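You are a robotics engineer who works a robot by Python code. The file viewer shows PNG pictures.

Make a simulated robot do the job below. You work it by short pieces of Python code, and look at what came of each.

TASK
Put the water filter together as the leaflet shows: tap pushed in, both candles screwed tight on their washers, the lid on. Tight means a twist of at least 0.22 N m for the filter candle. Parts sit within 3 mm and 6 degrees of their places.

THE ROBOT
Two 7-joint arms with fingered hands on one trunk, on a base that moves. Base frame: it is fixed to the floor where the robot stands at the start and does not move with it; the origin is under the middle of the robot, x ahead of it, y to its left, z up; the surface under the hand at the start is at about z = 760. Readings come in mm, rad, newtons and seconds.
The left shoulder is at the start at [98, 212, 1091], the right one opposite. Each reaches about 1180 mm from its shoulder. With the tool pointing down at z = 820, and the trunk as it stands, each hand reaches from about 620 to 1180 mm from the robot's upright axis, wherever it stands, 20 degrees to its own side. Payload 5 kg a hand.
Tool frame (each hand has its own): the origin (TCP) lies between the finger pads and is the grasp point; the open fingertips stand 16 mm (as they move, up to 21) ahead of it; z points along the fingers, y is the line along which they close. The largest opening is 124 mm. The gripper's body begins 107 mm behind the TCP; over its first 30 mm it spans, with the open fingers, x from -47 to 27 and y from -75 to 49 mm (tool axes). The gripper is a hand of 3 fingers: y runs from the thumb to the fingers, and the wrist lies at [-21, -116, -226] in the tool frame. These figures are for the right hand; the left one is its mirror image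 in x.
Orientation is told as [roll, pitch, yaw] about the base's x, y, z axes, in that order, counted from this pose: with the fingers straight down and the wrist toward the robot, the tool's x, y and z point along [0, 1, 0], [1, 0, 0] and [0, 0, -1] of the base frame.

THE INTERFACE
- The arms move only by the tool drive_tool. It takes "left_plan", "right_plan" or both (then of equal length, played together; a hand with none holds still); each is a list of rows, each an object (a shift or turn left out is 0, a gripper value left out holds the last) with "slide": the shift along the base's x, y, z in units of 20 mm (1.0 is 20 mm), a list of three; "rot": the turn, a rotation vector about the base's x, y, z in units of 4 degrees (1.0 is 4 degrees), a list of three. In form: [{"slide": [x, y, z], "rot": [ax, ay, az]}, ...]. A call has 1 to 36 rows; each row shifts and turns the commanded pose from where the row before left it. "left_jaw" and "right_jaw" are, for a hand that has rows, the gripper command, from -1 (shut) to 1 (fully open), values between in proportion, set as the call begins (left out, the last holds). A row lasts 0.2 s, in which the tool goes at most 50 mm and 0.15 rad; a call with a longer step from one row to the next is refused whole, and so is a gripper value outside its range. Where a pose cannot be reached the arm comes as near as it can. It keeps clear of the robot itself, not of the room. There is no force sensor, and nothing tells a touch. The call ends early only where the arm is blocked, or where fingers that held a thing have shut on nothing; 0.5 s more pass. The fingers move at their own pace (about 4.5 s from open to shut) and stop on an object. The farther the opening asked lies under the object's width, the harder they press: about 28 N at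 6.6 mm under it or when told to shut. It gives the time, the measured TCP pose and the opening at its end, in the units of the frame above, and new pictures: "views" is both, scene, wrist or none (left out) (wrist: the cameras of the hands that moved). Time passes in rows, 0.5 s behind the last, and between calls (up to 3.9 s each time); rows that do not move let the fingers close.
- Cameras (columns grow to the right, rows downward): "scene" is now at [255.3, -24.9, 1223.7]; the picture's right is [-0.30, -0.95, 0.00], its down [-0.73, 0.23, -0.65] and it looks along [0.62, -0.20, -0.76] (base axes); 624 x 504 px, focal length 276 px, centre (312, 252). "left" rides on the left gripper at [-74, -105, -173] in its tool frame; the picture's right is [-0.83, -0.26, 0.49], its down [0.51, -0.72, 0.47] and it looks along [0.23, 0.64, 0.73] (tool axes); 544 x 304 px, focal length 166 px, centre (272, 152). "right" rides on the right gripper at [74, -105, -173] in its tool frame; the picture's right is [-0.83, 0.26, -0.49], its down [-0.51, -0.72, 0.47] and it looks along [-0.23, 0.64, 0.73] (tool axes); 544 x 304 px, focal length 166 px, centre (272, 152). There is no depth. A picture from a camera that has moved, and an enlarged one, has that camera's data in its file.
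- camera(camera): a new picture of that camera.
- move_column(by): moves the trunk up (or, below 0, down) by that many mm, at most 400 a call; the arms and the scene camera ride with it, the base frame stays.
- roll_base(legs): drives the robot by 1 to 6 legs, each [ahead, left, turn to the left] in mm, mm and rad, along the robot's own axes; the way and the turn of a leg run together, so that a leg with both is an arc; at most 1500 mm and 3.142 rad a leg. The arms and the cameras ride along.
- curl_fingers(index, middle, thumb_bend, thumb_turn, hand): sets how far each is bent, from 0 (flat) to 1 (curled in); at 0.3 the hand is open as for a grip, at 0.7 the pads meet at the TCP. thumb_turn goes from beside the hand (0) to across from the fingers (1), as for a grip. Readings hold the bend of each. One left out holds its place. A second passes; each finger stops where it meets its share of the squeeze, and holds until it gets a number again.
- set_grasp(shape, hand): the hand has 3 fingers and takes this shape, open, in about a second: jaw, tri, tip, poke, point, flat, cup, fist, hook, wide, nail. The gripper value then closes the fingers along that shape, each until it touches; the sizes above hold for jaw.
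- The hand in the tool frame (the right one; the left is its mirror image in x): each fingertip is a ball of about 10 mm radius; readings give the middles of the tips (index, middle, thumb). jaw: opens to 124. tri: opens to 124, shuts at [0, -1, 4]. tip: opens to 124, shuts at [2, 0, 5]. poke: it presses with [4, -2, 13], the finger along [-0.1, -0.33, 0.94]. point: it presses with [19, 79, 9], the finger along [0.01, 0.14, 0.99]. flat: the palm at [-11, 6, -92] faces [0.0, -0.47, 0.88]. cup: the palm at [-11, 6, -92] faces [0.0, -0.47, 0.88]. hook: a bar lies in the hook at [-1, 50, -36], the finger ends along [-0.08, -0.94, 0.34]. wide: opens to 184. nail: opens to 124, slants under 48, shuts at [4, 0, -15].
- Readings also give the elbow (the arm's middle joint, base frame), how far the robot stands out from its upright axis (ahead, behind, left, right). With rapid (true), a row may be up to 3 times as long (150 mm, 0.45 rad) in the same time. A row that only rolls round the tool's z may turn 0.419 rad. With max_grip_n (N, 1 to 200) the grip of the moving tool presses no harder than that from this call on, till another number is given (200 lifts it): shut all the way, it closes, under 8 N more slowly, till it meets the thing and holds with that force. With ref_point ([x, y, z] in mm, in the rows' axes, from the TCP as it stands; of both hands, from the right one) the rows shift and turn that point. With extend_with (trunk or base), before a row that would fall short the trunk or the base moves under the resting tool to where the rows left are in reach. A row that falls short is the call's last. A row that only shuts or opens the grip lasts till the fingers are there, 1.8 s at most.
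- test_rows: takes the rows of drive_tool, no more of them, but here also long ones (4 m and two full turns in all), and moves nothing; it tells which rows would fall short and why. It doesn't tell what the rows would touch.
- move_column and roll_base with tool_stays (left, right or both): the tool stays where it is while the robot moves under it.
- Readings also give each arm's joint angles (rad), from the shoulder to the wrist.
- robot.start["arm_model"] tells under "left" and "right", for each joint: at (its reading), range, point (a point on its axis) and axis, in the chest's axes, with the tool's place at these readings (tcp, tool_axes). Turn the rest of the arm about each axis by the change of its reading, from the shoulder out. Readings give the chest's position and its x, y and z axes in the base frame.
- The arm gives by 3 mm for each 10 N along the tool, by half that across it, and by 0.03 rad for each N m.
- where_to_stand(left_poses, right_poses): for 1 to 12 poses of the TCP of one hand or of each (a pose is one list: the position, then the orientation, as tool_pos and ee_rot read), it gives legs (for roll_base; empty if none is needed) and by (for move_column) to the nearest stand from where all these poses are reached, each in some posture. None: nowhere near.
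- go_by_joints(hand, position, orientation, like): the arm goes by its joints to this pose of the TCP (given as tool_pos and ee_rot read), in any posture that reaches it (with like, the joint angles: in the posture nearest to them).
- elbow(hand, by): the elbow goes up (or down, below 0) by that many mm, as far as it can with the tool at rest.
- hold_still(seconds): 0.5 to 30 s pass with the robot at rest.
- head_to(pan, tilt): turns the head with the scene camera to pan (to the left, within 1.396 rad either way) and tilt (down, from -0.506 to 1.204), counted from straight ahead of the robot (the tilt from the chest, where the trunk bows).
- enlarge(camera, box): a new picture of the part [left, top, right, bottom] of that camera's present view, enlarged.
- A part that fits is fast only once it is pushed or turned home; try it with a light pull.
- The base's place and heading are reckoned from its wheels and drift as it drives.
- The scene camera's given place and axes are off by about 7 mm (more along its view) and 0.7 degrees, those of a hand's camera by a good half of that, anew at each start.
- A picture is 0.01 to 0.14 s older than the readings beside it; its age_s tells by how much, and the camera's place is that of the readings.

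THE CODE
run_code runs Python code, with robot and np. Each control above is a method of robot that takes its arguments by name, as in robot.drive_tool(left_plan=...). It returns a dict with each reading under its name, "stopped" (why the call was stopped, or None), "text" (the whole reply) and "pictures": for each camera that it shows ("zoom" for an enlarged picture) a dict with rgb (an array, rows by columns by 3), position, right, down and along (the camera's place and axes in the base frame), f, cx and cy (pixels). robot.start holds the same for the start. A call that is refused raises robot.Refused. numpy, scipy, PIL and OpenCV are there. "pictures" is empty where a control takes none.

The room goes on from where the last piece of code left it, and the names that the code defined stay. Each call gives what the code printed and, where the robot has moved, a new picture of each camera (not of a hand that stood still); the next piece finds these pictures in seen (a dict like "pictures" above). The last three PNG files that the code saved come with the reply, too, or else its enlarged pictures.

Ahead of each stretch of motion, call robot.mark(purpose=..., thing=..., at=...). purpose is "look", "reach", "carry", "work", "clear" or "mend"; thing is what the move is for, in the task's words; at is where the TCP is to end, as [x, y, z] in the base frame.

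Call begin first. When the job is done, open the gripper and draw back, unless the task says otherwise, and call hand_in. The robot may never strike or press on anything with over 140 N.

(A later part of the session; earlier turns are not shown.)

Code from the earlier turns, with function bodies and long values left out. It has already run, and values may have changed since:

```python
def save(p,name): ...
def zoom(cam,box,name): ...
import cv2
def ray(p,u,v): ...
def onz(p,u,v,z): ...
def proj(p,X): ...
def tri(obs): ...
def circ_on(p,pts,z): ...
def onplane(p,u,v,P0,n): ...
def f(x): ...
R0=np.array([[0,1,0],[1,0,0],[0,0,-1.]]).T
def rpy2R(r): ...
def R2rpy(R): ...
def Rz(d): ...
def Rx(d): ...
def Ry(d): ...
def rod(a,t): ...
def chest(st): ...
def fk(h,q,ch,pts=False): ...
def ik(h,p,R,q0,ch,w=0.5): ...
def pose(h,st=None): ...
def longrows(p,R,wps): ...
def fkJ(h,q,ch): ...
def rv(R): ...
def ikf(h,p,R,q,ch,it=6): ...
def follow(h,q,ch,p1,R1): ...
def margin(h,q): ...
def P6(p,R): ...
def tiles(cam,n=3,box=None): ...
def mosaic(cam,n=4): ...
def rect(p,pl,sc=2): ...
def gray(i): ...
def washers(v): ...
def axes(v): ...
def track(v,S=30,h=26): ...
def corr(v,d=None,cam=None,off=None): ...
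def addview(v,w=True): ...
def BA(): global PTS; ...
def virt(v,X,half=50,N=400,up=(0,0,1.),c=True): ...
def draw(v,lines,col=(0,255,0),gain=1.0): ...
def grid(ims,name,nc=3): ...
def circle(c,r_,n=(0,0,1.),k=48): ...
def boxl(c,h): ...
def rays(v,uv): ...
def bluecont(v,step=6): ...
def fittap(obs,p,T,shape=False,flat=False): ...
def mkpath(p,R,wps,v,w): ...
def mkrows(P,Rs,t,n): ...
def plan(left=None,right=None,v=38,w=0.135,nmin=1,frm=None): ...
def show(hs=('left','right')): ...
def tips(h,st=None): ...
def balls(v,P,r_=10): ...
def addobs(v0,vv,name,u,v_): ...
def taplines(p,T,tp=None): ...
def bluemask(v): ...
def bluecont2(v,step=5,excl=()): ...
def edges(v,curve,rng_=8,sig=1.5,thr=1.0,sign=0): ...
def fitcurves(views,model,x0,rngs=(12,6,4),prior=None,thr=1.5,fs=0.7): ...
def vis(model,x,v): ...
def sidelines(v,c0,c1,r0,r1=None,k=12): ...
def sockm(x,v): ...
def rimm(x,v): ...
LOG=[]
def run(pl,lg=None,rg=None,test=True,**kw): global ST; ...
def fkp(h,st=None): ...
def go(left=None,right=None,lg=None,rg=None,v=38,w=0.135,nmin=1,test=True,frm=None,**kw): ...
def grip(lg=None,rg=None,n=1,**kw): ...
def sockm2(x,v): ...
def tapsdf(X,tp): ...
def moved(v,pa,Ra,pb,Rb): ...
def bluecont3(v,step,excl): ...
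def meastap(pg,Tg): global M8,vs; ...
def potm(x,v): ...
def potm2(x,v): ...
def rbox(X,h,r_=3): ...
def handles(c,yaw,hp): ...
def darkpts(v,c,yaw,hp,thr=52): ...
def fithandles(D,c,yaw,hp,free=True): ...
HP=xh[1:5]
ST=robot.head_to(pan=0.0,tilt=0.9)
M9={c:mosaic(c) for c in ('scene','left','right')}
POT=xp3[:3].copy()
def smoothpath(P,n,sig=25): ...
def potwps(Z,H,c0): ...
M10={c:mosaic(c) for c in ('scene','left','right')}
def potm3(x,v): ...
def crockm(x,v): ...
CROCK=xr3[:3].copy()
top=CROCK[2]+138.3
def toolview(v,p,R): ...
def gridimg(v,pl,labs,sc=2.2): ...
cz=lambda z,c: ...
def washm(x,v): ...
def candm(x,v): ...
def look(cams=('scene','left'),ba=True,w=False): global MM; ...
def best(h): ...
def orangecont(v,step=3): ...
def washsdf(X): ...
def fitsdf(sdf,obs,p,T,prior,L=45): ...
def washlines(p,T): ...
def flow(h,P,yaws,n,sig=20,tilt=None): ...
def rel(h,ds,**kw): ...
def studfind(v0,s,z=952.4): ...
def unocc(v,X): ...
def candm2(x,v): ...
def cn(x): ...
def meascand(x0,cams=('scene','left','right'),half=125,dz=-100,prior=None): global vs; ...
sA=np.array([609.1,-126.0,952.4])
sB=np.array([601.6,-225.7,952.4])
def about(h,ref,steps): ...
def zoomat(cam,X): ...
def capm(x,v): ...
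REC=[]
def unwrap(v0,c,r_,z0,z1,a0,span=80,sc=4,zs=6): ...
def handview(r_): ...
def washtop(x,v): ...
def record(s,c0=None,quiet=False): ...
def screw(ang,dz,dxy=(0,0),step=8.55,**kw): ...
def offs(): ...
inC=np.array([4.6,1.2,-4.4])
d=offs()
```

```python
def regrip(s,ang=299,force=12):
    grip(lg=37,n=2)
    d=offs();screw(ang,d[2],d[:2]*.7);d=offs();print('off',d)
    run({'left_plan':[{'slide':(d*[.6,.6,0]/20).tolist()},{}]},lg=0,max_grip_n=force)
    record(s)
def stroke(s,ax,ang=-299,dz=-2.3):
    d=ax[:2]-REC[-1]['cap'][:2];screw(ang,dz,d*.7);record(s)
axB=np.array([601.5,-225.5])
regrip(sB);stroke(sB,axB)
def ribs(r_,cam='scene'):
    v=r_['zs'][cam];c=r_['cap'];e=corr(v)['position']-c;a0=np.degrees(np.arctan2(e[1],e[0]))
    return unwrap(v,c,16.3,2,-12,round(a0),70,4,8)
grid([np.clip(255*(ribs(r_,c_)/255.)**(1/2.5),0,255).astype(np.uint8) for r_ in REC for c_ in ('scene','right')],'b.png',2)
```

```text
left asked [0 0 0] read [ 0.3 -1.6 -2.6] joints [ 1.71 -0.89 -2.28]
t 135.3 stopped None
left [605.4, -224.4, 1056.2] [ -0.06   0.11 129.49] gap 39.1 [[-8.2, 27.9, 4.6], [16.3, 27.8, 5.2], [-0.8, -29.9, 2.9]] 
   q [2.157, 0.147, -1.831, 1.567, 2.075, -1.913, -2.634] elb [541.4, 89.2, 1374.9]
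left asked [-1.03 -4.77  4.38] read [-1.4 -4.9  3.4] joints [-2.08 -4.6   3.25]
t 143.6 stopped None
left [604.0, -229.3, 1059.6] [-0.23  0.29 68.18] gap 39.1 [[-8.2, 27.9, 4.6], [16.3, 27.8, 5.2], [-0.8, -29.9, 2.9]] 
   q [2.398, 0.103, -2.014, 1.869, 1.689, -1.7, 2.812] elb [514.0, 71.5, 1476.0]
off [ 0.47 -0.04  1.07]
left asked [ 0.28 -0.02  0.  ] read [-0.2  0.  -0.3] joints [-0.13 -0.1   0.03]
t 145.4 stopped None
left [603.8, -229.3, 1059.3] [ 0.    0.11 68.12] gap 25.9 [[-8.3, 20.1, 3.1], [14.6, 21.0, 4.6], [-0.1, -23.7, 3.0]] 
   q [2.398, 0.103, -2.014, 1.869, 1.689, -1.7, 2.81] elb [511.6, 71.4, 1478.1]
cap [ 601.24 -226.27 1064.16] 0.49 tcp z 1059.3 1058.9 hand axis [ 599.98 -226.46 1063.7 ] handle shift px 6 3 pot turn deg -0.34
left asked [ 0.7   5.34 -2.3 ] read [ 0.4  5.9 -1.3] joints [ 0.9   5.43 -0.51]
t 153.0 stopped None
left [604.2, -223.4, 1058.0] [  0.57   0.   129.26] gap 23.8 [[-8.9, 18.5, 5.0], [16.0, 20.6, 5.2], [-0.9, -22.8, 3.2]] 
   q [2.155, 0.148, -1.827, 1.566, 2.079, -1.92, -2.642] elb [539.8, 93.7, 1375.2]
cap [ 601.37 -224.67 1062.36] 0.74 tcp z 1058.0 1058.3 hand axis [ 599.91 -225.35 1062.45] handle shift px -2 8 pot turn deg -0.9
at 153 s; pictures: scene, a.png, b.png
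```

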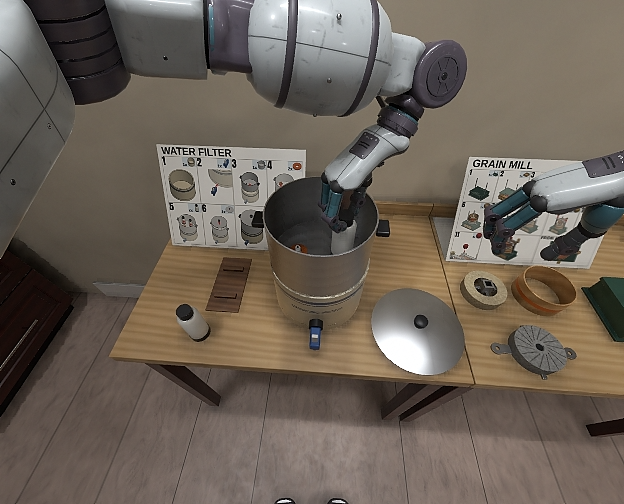

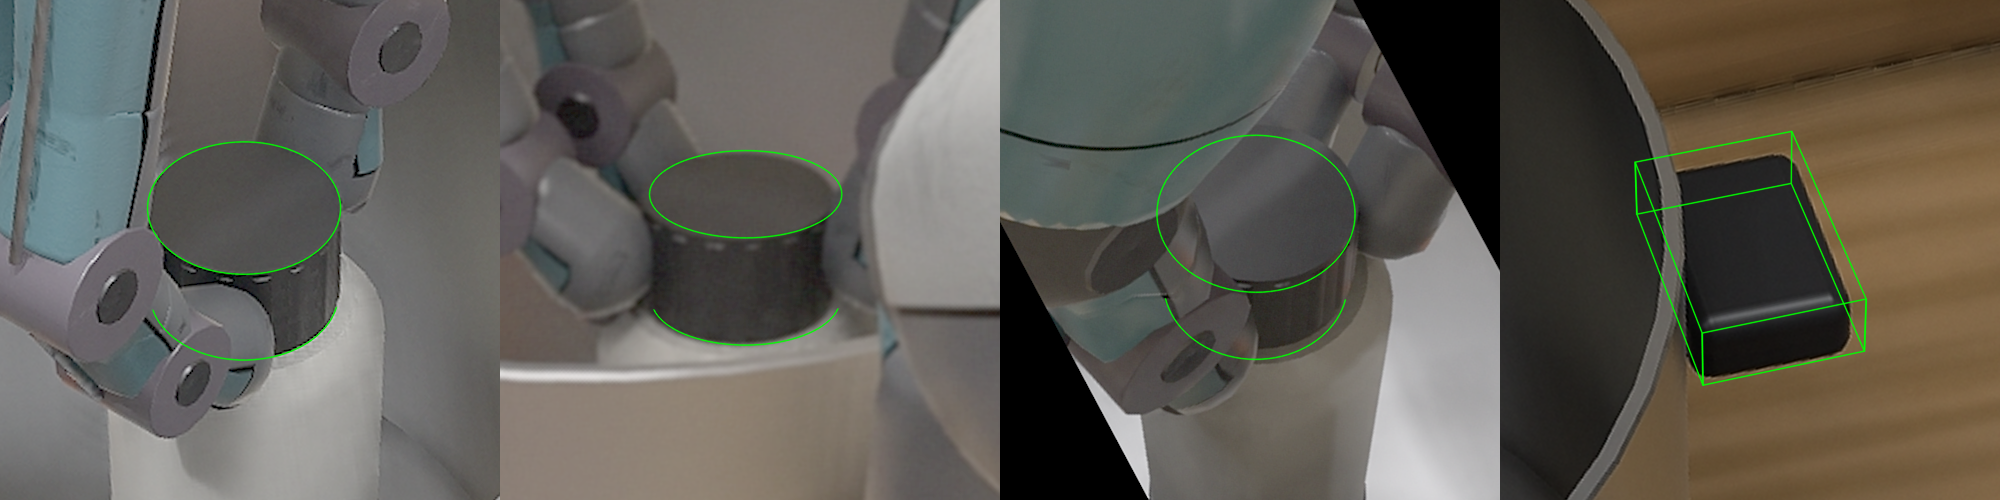

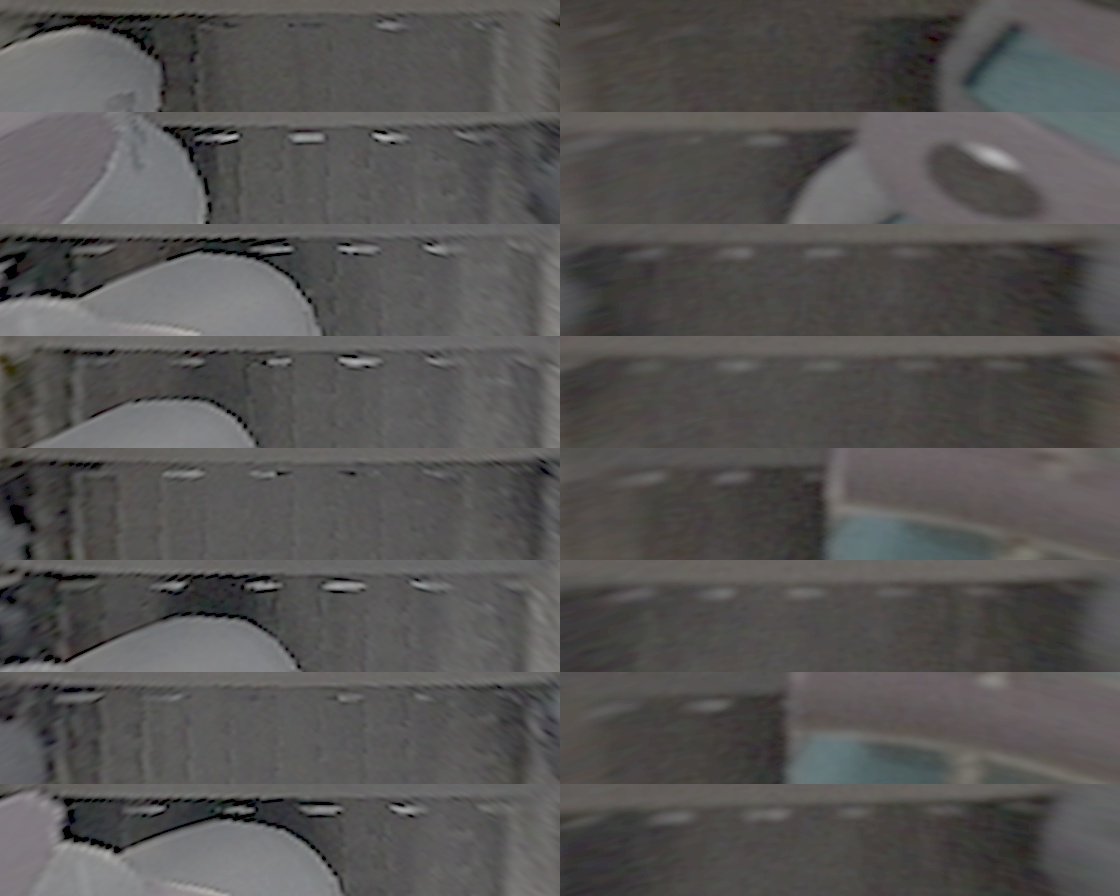

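```python
REC[-1]['cap']=np.array([600.3,-225.2,1063.4])
regrip(sB);stroke(sB,axB,-150,-1.2)
def showribs(k=4):
    grid([np.clip(255*(ribs(r_,c_)/255.)**(1/2.5),0,255).astype(np.uint8) for r_ in REC[-k:] for c_ in ('scene','right')],'b.png',2)
    grid([draw(handview(r_),[],gain=2.4) for r_ in REC[-k:]],'c.png',4)
    print('yaws',[round(r_['yaw'],1) for r_ in REC[-k:]])
showribs(3)
```

```text
left asked [0 0 0] read [ 0.8  0.1 -1.4] joints [ 0.35 -1.03 -1.18]
t 154.3 stopped None
left [605.0, -223.3, 1056.6] [  0.17   0.23 129.32] gap 37.9 [[-8.0, 28.3, 5.8], [16.2, 27.6, 3.9], [-0.3, -28.7, 2.6]] 
   q [2.155, 0.148, -1.827, 1.571, 2.072, -1.915, -2.637] elb [546.0, 88.8, 1372.9]
left asked [-0.83 -4.47  2.11] read [-1.3 -5.   2.4] joints [-0.73 -5.35  2.61]
t 162.6 stopped None
left [603.7, -228.3, 1059.0] [ 0.29  0.23 68.53] gap 39.0 [[-8.0, 28.3, 5.8], [16.2, 27.6, 3.9], [-0.3, -28.7, 2.6]] 
   q [2.386, 0.105, -2.005, 1.864, 1.689, -1.714, 2.813] elb [515.4, 70.7, 1475.6]
off [ 0.05  0.86 -0.41]
left asked [0.03 0.51 0.  ] read [0.7 1.7 2.2] joints [1.24 2.04 0.66]
t 164.1 stopped None
left [604.4, -226.6, 1061.2] [ 0.29  0.11 68.41] gap 24.2 [[-9.4, 19.2, 5.5], [16.0, 20.6, 4.8], [-0.7, -23.5, 2.5]] 
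   q [2.386, 0.106, -2.005, 1.862, 1.688, -1.716, 2.808] elb [511.6, 72.5, 1472.8]
cap [ 601.22 -224.61 1062.58] 0.57 tcp z 1061.2 1060.4 hand axis [ 600.59 -223.79 1065.62] handle shift px -2 8 pot turn deg -0.9
left asked [-8.32  2.71 -1.2 ] read [-9.2  1.2 -2.3] joints [-10.34   0.29  -1.22]
t 168.3 stopped None
left [595.2, -225.4, 1058.9] [  0.29  -0.17 -81.7 ] gap 23.8 [[-9.4, 19.2, 5.5], [16.0, 20.6, 4.8], [-0.7, -23.5, 2.5]] 
   q [2.335, 0.578, -2.028, 2.018, 1.857, -0.579, -0.162] elb [465.5, 286.1, 1427.9]
cap [ 601.44 -224.78 1061.54] 0.7 tcp z 1058.9 1059.2 hand axis [ 599.9  -225.91 1063.33] handle shift px -1 8 pot turn deg -0.9
yaws [np.float64(129.3), np.float64(68.4), np.float64(-81.7)]
at 168 s; pictures: scene, left, a.png, b.png, c.png
```

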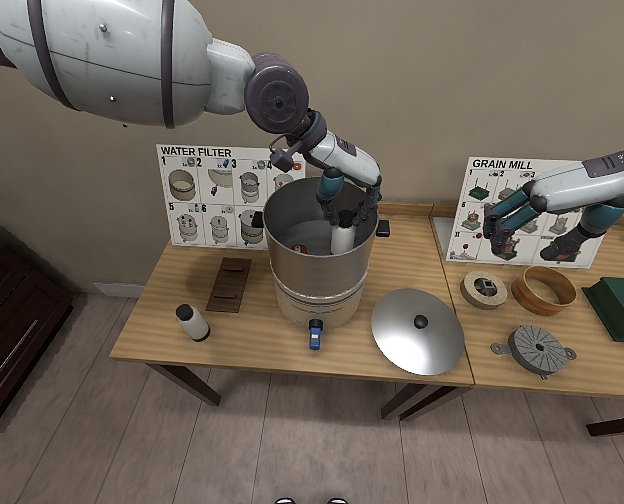

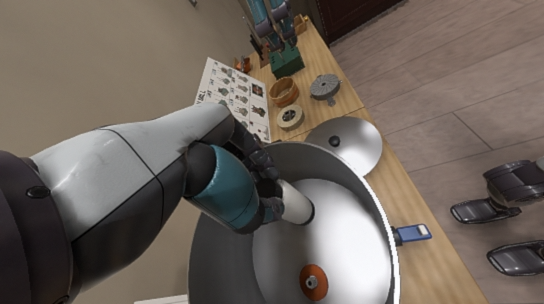

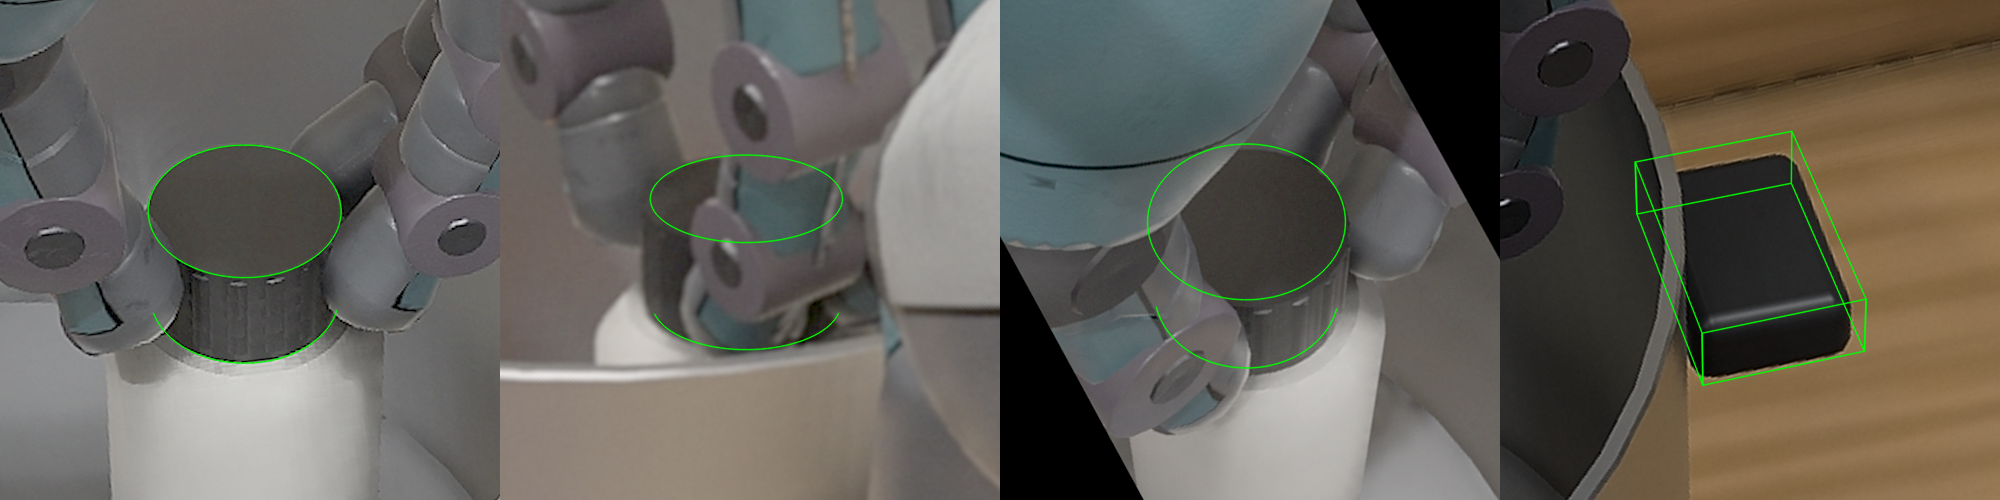

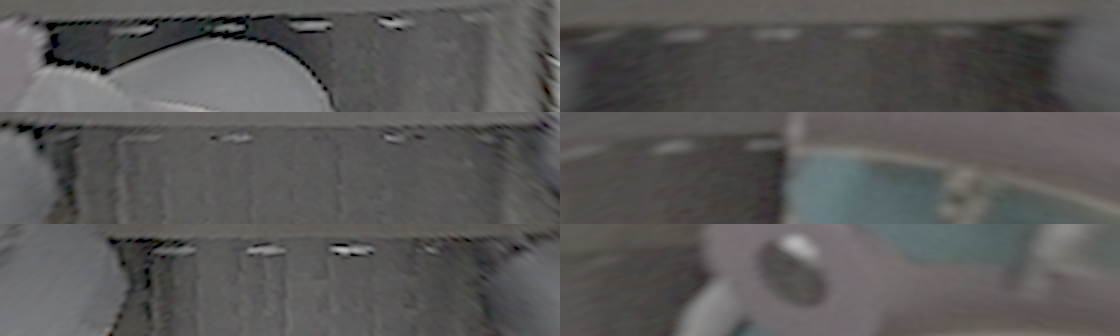

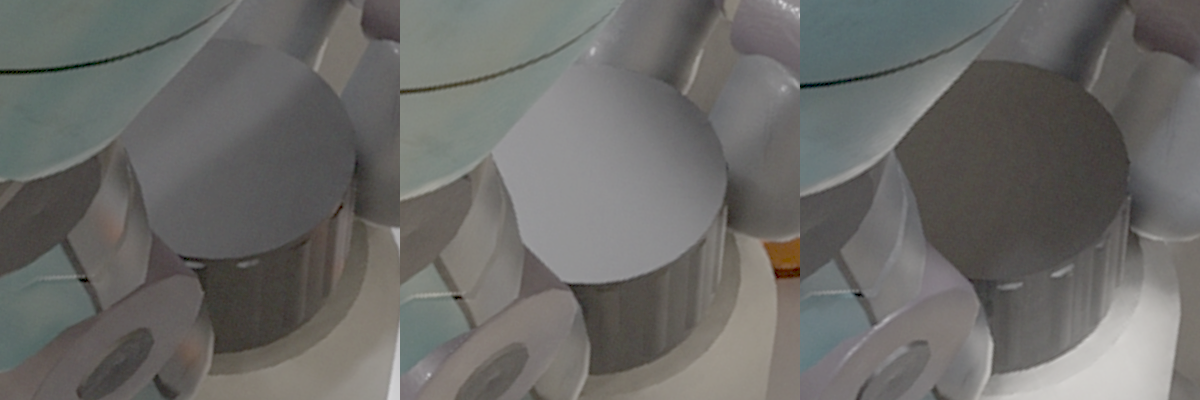

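```python
screw(-146,-1.2,(1.0,0));record(sB)
showribs(3)
```

```text
left asked [ 9.89  1.69 -1.2 ] read [11.7  5.5 -1.3] joints [12.04  6.07 -0.38]
t 172.5 stopped None
left [606.9, -219.9, 1057.6] [  0.06  -0.06 132.47] gap 16.3 [[-8.3, 8.9, 2.3], [16.2, 18.9, 4.6], [-10.0, -8.9, -0.1]] 
   q [2.154, 0.152, -1.831, 1.553, 2.098, -1.911, -2.601] elb [541.5, 92.7, 1371.2]
cap [ 603.   -225.43 1058.87] 1.17 tcp z 1057.6 1058.8 hand axis [ 602.7  -222.12 1062.01] handle shift px 32 -9 pot turn deg 1.01
yaws [np.float64(68.4), np.float64(-81.7), np.float64(132.5)]
at 173 s; pictures: scene, left, a.png, b.png, c.png
```

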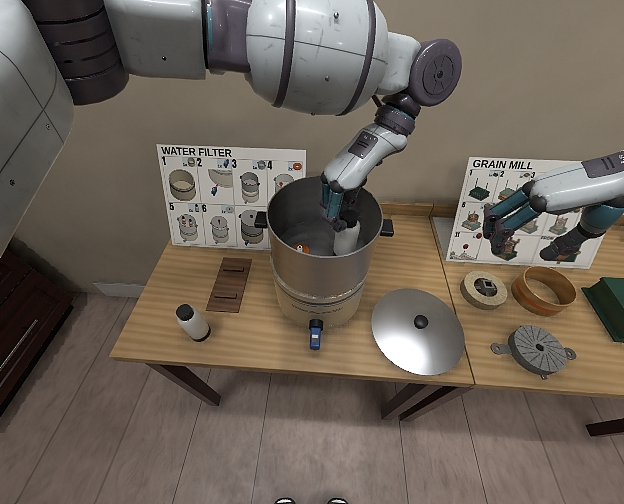

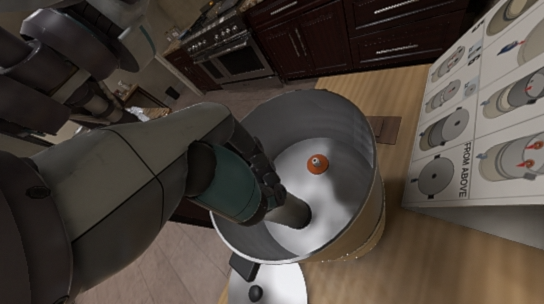

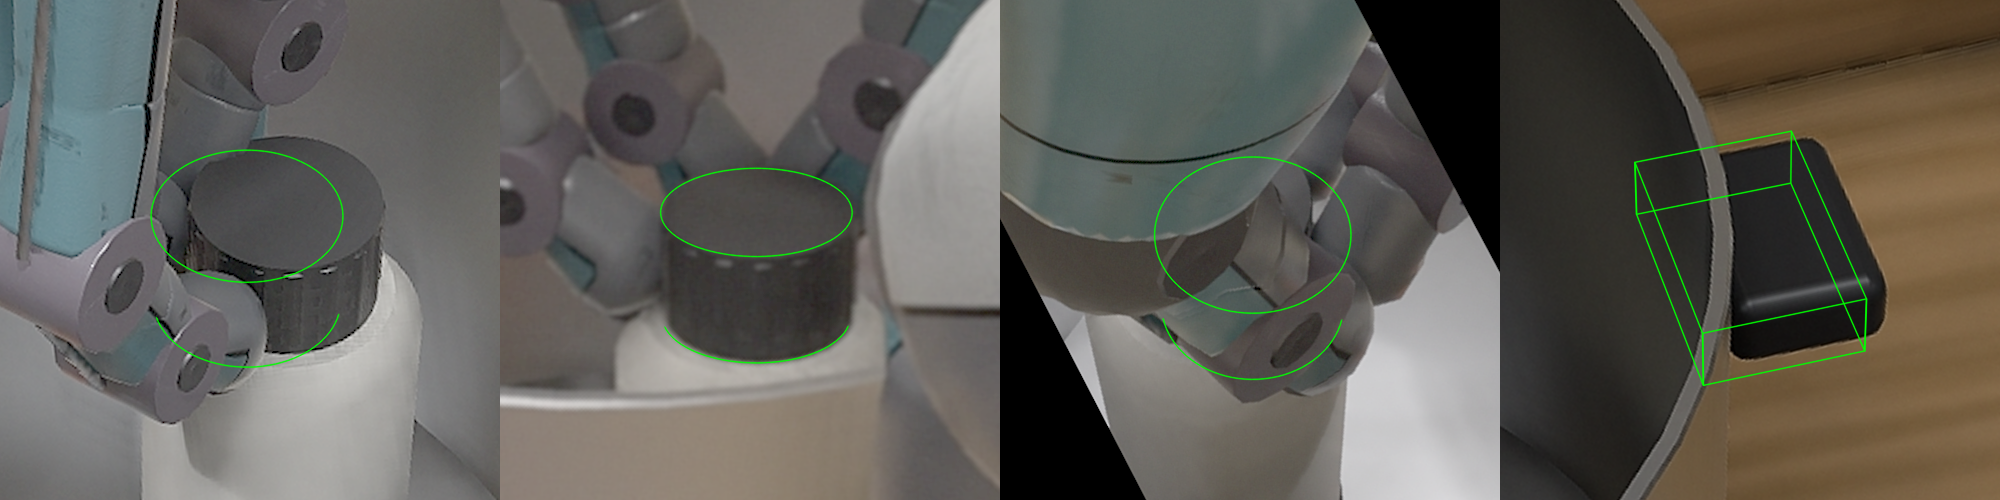

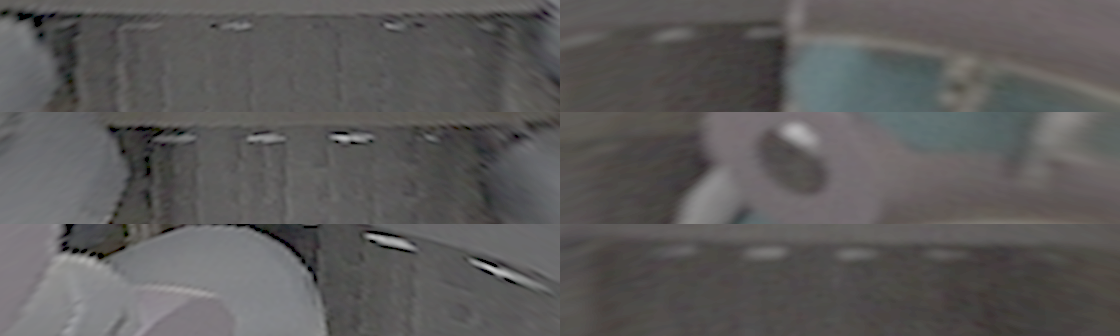

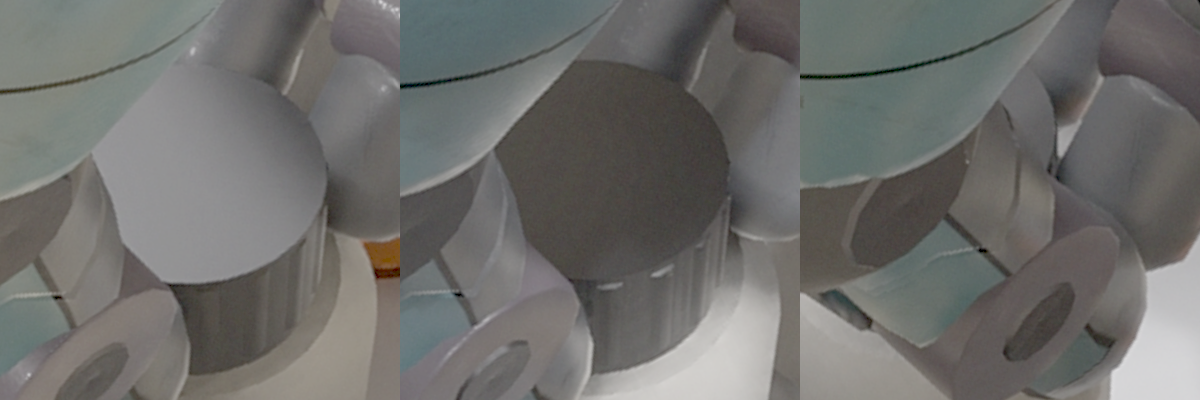

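```python
look(('scene','left','right'))
vp=[virt(v,CROCK+[0,0,50],175,600) for v in MM.values()]
x_,e,n=fitcurves(vp,potm3,[CROCK[0]+2,CROCK[1]-6,top+3,2.3,0.5],rngs=(7,4,2));print(x_-np.r_[CROCK[:2],top,0,0],e,n)
nrm=cn(x_);print('bottom',x_[:3]-138.3*nrm-CROCK)
grid([draw(v,vis(potm3,x_,v),gain=1.4) for v in vp]+[draw(v,[],gain=1.4) for v in vp],'a.png')
print(ST['left_bend'])
```

```text
scene 52 []
left 39 []
right 1 []
dev {'scene': array([ 0.1,  0. , -0.1,  0. , -0.1,  0.1]), 'left': array([ 0.4,  0. , -0.5, -0.3,  0.4, -0.3]), 'right': array([ 0.1, -0. , -0. ,  0.1,  0.2,  0. ])}
[-1.99 -5.36  2.45  1.37 -0.51] 0.31 420
bottom [-0.76 -2.06  2.49]
[0.71, 0.64, 0.64, 0.98]
at 173 s; pictures: a.png
```

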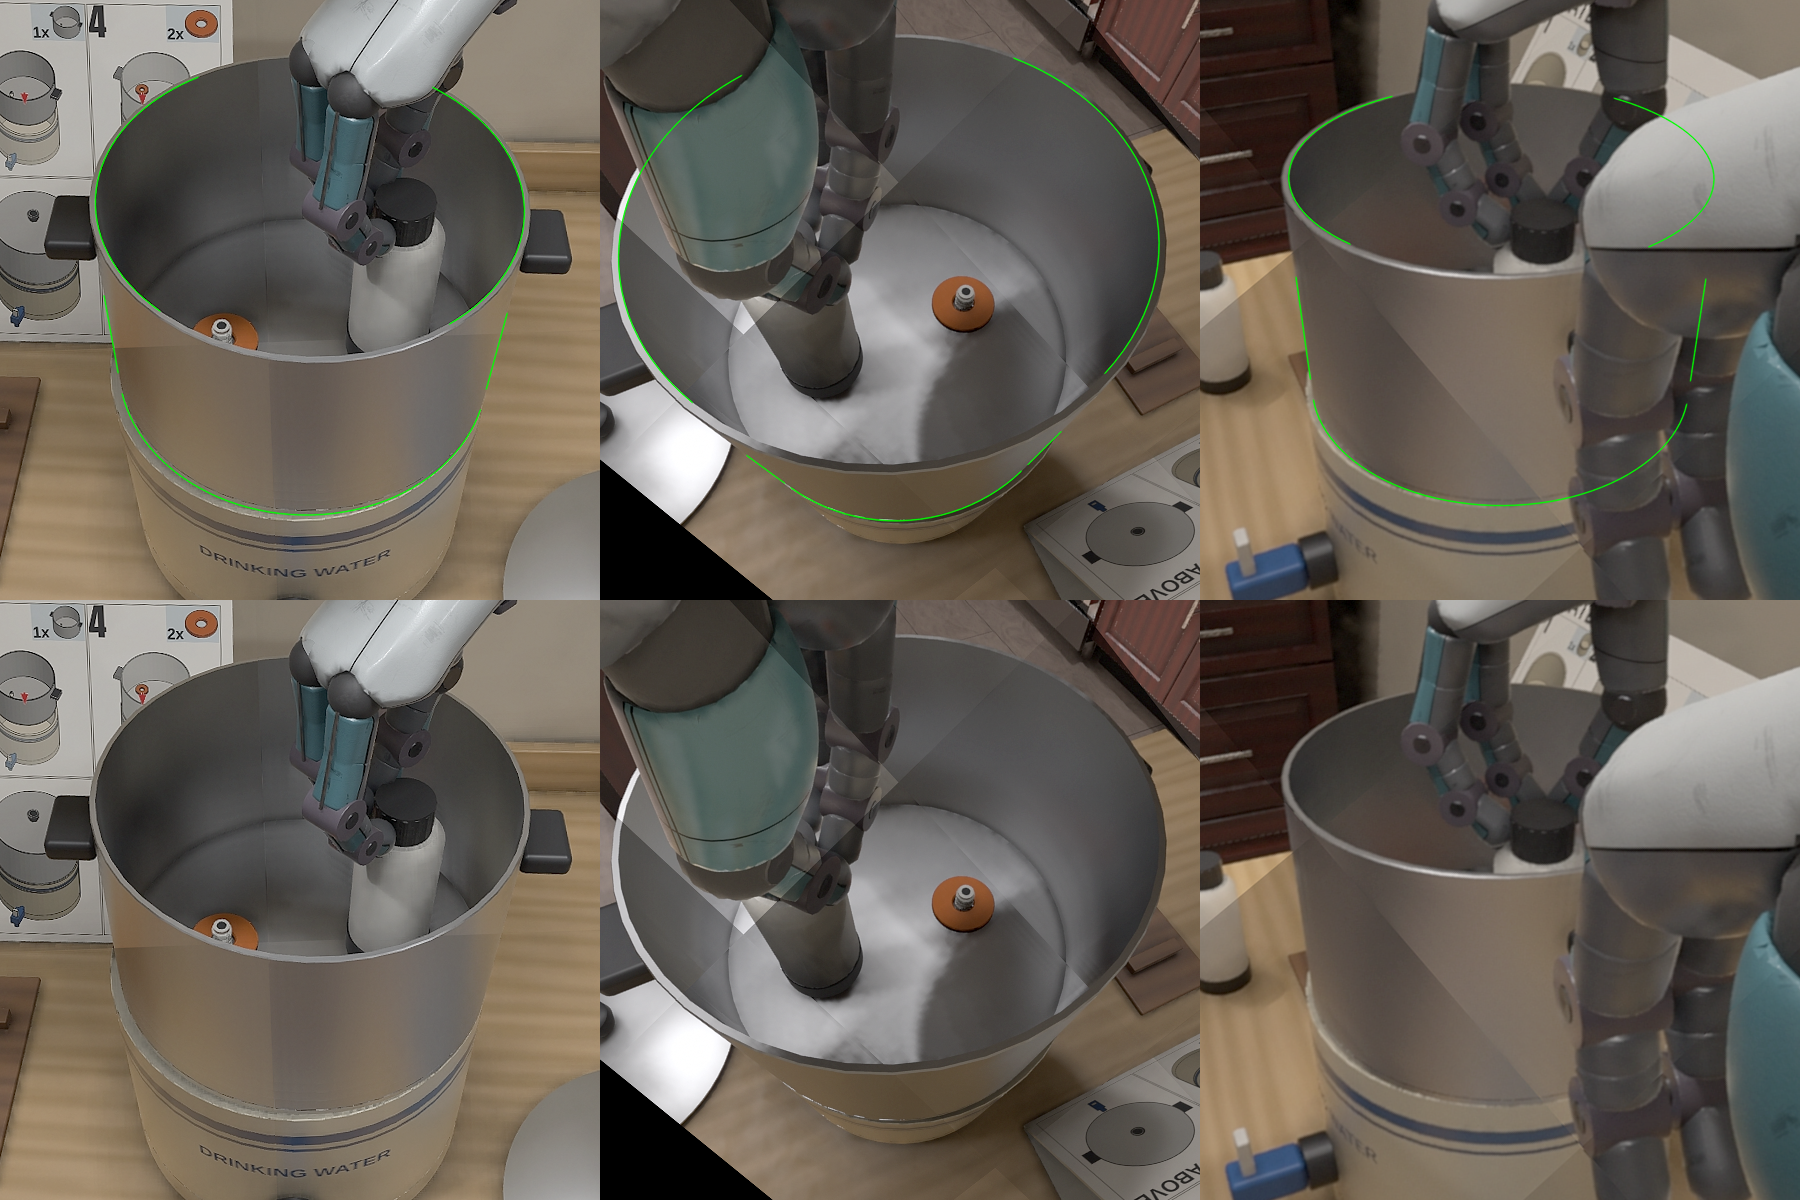

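```python
robot.mark(purpose='mend',thing='upper pot',at=ST['left_tool_pos'])
grip(lg=42,n=2)
look(('scene','left','right'))
def measpot(x0=None,cams=('scene','left','right')):
    global vp
    vp=[virt(MM[c],CROCK+[0,0,50],175,600) for c in cams]
    x_,e,n=fitcurves(vp,potm3,[CROCK[0],CROCK[1],top,0,0] if x0 is None else x0,rngs=(7,4,2));print('pot',x_-np.r_[CROCK[:2],top,0,0],e,'bottom',x_[:3]-138.3*cn(x_)-CROCK)
    grid([draw(v,vis(potm3,x_,v),gain=1.4) for v in vp],'b.png');return x_
x_=measpot()
print(studfind(MM['scene'],sA),studfind(MM['left'],sA))
xk=meascand([602,-227,1061.5,0,0])
```

```text
left asked [0 0 0] read [ 0.1 -2.9  0.1] joints [-0.69 -1.65 -1.31]
t 173.7 stopped None
left [607.0, -222.8, 1057.7] [ -0.11   0.   132.41] gap 43.8 [[-8.3, 31.3, 5.0], [15.9, 31.1, 5.0], [0.3, -32.6, 2.4]] 
   q [2.154, 0.148, -1.833, 1.555, 2.096, -1.908, -2.597] elb [542.9, 90.6, 1374.1]
scene 52 []
left 40 []
right 2 []
dev {'scene': array([ 0. , -0. ,  0.1, -0. , -0.1, -0. ]), 'left': array([ 1.5, -0.1, -0.7,  0.4, -0.1,  0.4]), 'right': array([-0.2, -0.1, -0.1,  0.1, -0.5, -0.4])}
pot [-1.37 -2.15  0.81  0.03 -0.08] 0.43 bottom [-1.19 -2.07  0.81]
(array([ 606.95, -128.94,  952.4 ]), 110) (array([ 606.88, -128.94,  952.4 ]), 87)
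candle [ 601.64 -228.72 1061.35   -0.16    0.1 ] 0.52 in hand [ 7.94 -0.75 -3.67] bottom [ 601.41 -229.07  938.76]
at 174 s; pictures: scene, left, b.png, a.png
```

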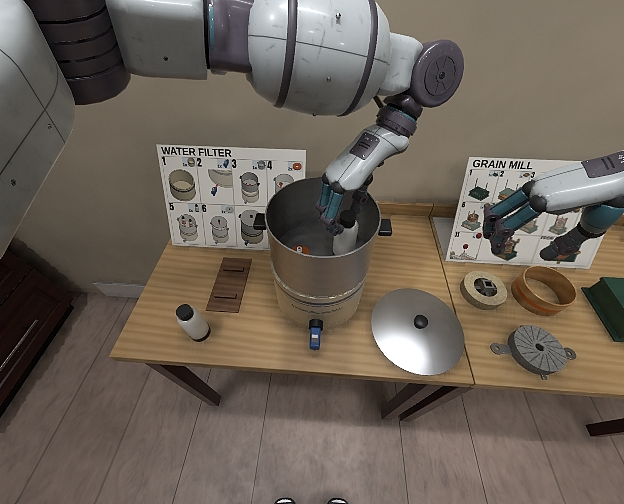

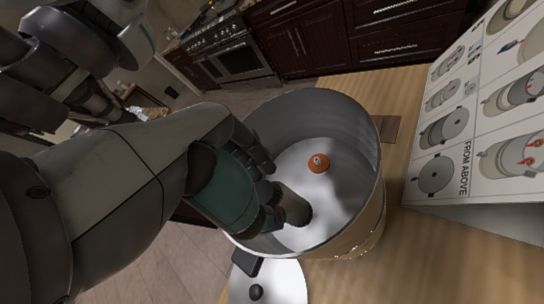

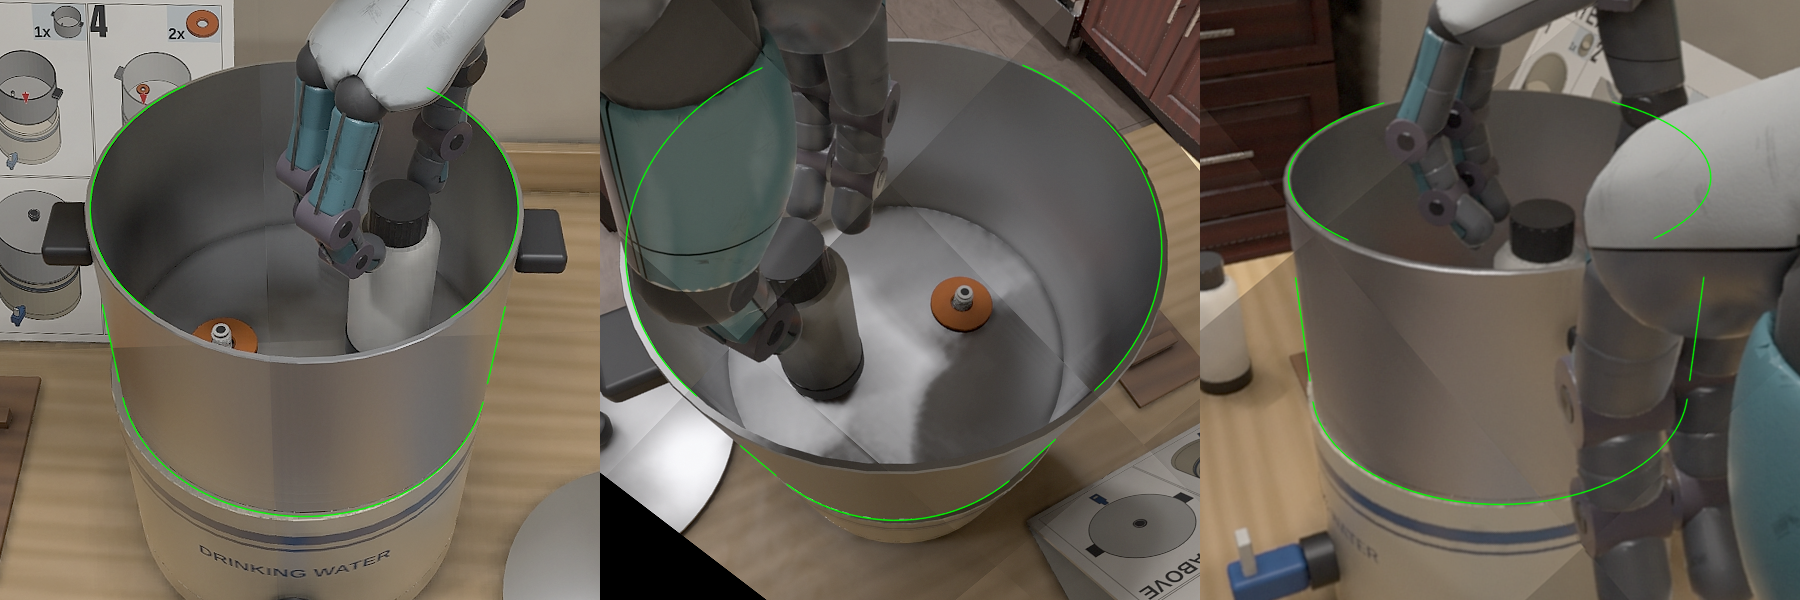

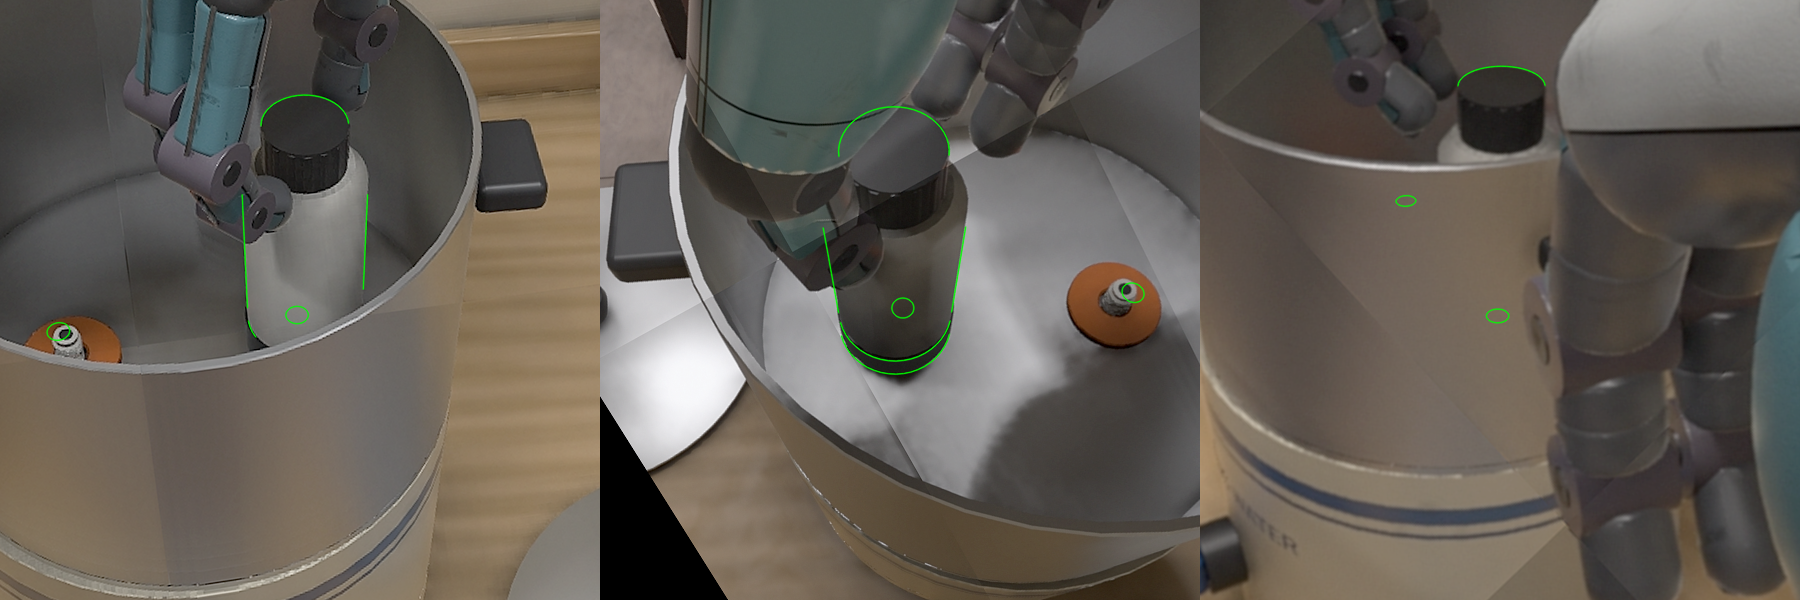

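```python
PC=x_[:3].copy();PY=86.9
hc=PC+Rz(PY+180)@[126,0,-36.7]
def handm(x,v):
    c=PC+Rz(PY+180)@[x[0],x[1],x[2]];A=Rz(PY+180);t=np.linspace(-1,1,14)[:,None];out=[]
    e=A.T@(v['position']-c);h=np.array([0,x[3]-3,x[4]-3])
    for sy in (1,-1):
        for sz in (1,-1):
            if (e[1]*sy>x[3])!=(e[2]*sz>x[4]):
                n=np.array([0,-e[2],e[1]]);n/=np.linalg.norm(n);n*=np.sign(n@[0,sy,sz])
                out.append((c+(np.array([-12,sy*h[1],sz*h[2]])+3*n+t*[7,0,0])@A.T,True))
    for sz in (1,-1):
        if (e[0]>0)!=(e[2]*sz>x[4]):
            n=np.array([-e[2],0,e[0]]);n/=np.linalg.norm(n);n*=np.sign(n@[1,0,sz])
            out.append((c+(np.array([-3,0,sz*h[2]])+3*n+t*[0,14,0])@A.T,True))
    return out
S10=[l[2] for l in LOG if l[2]['clock']==46.0][0]
old=[moved(virt(M10[c],POT+Rz(221.1)@[126,0,-36.7],45,400),POT,Rz(41.3),PC,Rz(PY)) for c in ('right','scene')]+[moved(virt(M9['right'],POT+Rz(221.1)@[126,0,-36.7],45,400),POT,Rz(41.3),PC,Rz(PY))]
vh=[virt(MM[c],hc,45,400) for c in ('scene','left')]+old
xh,e,n=fitcurves(vh,handm,[138.5,0,-36,20,6],rngs=(10,6,4));print(xh,e)
grid([draw(v,vis(handm,xh,v),gain=1.4) for v in vh],'a.png')
Rh=Rz(PY-90)@Rx(84)@Rz(90)@R0
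gh=PC+Rz(PY+180)@[127.5,xh[1],xh[2]]-Rh@[-2,0,4.3];print(gh)
p,R=pose('right');wps=[(gh-Rh[:,2]*60,Rh),(gh,Rh)]
print(robot.test_rows(right_plan=longrows(p,R,wps))['text'])
q=np.array(ST['right_joint angles']);ch=chest(ST)
for w_ in wps:
    q,e,tr,P=follow('right',q,ch,*w_);print(q,e,P[3],P[5])
print('bowl',onz(corr(MM['scene']),545*4,280*4,840),'stone',onz(corr(MM['scene']),485*4,288*4,790),onz(corr(MM['scene']),540*4,345*4,800))
```

```text
[139.17  -0.13 -35.35  18.74   7.94] 0.6
[ 594.45 -310.28 1034.01]
every row is in reach
right fingertips at the last pose, as now bent (base frame): [[587.0, -302.0, 1070.0], [610.0, -304.0, 1070.0], [594.0, -311.0, 997.0]]
[ 0.52  0.47  0.06  1.67 -0.58  1.41  1.76] 0.04774067592343571 [ 163.59 -586.96  873.65] [ 599.73 -607.07  948.76]
[ 0.52  0.41 -0.    1.71 -0.64  1.34  1.74] 0.014096522973726329 [ 167.59 -559.89  861.51] [ 602.96 -547.47  942.48]
bowl [ 597.95 -757.11  840.  ] stone [ 603.38 -629.78  790.  ] [ 443.4  -691.86  800.  ]
at 174 s; pictures: scene, a.png
```

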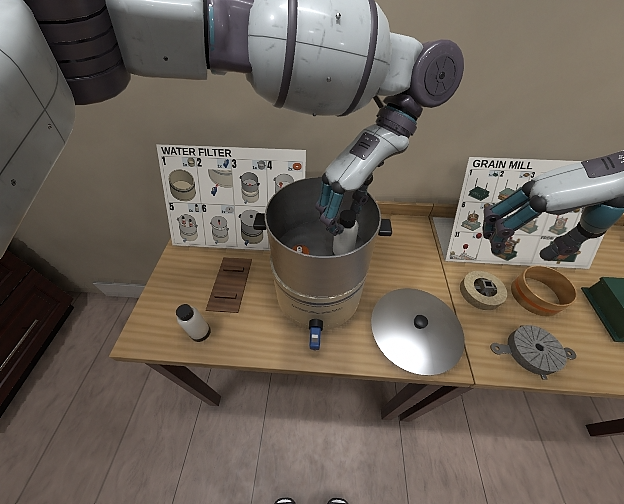

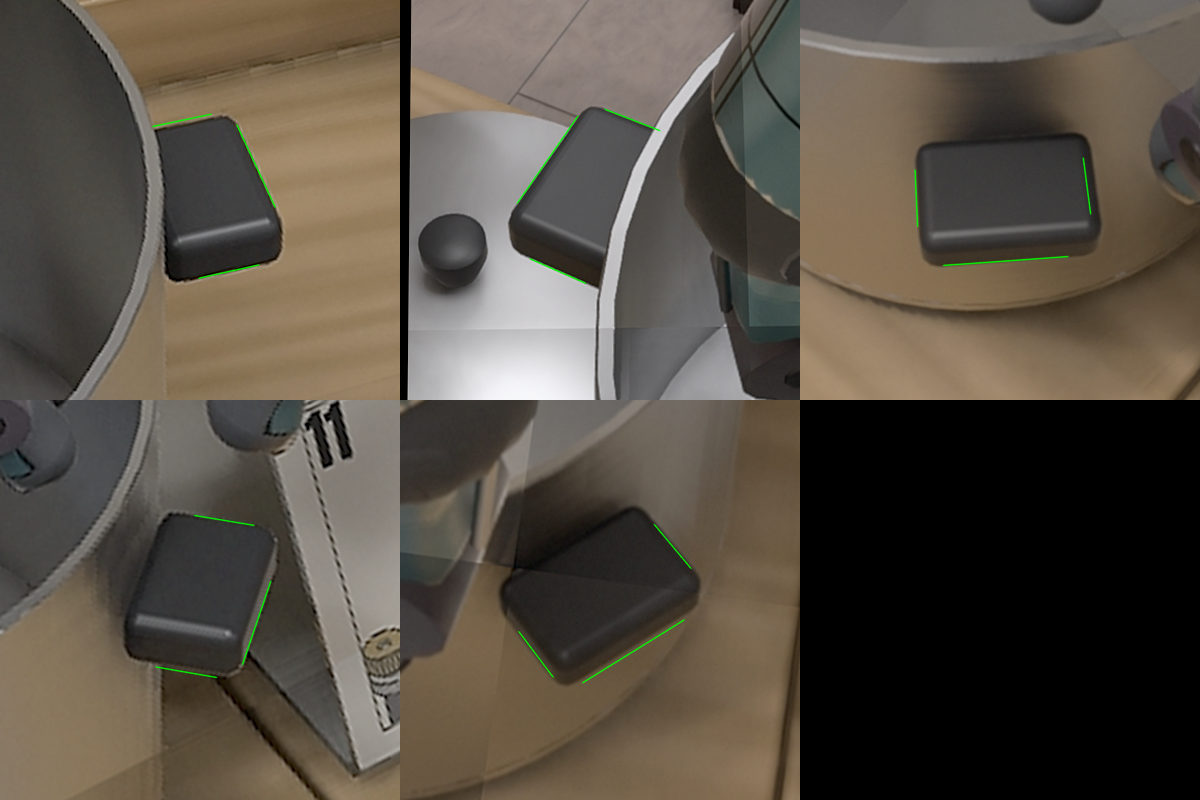

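```python
Rh=Rz(PY-90)@Rx(82)@Rz(90)@R0
gh=PC+Rz(PY+180)@[128,0,-35.5]-Rh@[-2.5,-0.6,4.3]
CAPB=np.array([601.6,-228.8,1061.3]);inC=np.array([1.0,1.0,-4.4])
robot.mark(purpose='reach',thing='upper pot',at=gh.tolist())
p,R=best('left');ref=p+R@inC;d=CAPB-ref;print(d)
n=21;wt=np.ones(n);wt[0]=wt[-1]=.5;f=np.cumsum(wt)/wt.sum()
A=about('left',pose('left')[0]+R@inC,[([d[0]*min(1,6*k),d[1]*min(1,6*k),d[2]*k],165*k) for k in f])
B=plan(right=[(gh-Rh[:,2]*75+[0,0,12],Rh),(gh-Rh[:,2]*35,None)],v=20,w=0.1)
run({**A,**B},rg=36)
look(('scene','left','right'))
vh=[virt(MM[c],hc+[0,-20,0],90,600) for c in MM]
grid([draw(v,handles(PC,PY,[138.5,-35.5,19.5,7])+balls(v,tips('right')),gain=1.4) for v in vh],'a.png')
```

```text
[-3.82 -6.12 -0.71]
left asked [-6.59 -5.63 -0.71] read [-7.4 -6.2 -1.7] joints [-5.28 -5.88 -0.37]
right asked [101.08 153.53 -57.63] read [101.8 152.  -56.8] joints [101.46 152.28 -56.68]
t 179.3 stopped None
left [599.6, -229.0, 1056.0] [  0.06  -0.17 -62.62] gap 43.7 [[-8.3, 31.3, 5.0], [15.0, 30.8, 3.8], [0.3, -32.6, 2.4]] 
   q [2.773, 0.218, -2.562, 2.094, 1.442, -0.044, 0.794] elb [415.7, 135.7, 1612.1]
right [592.9, -346.8, 1040.3] [ -0.17 -82.05  87.03] gap 35.5 [[8.2, 27.2, 4.9], [-14.6, 26.3, 5.3], [0.0, -28.7, 4.5]] 
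   q [0.525, 0.443, 0.052, 1.702, -0.644, 1.379, 1.782] elb [164.0, -578.2, 866.3]
scene 52 []
left 1 []
right 7 []
dev {'scene': array([ 0.1, -0. , -0. ,  0. , -0.1,  0. ]), 'left': array([-0. ,  0.2, -0.1, -0.2, -0.1, -0.1]), 'right': array([ 0. ,  0.3, -0. , -0.5, -0.1,  0.2])}
at 179 s; pictures: scene, right, left, a.png
```

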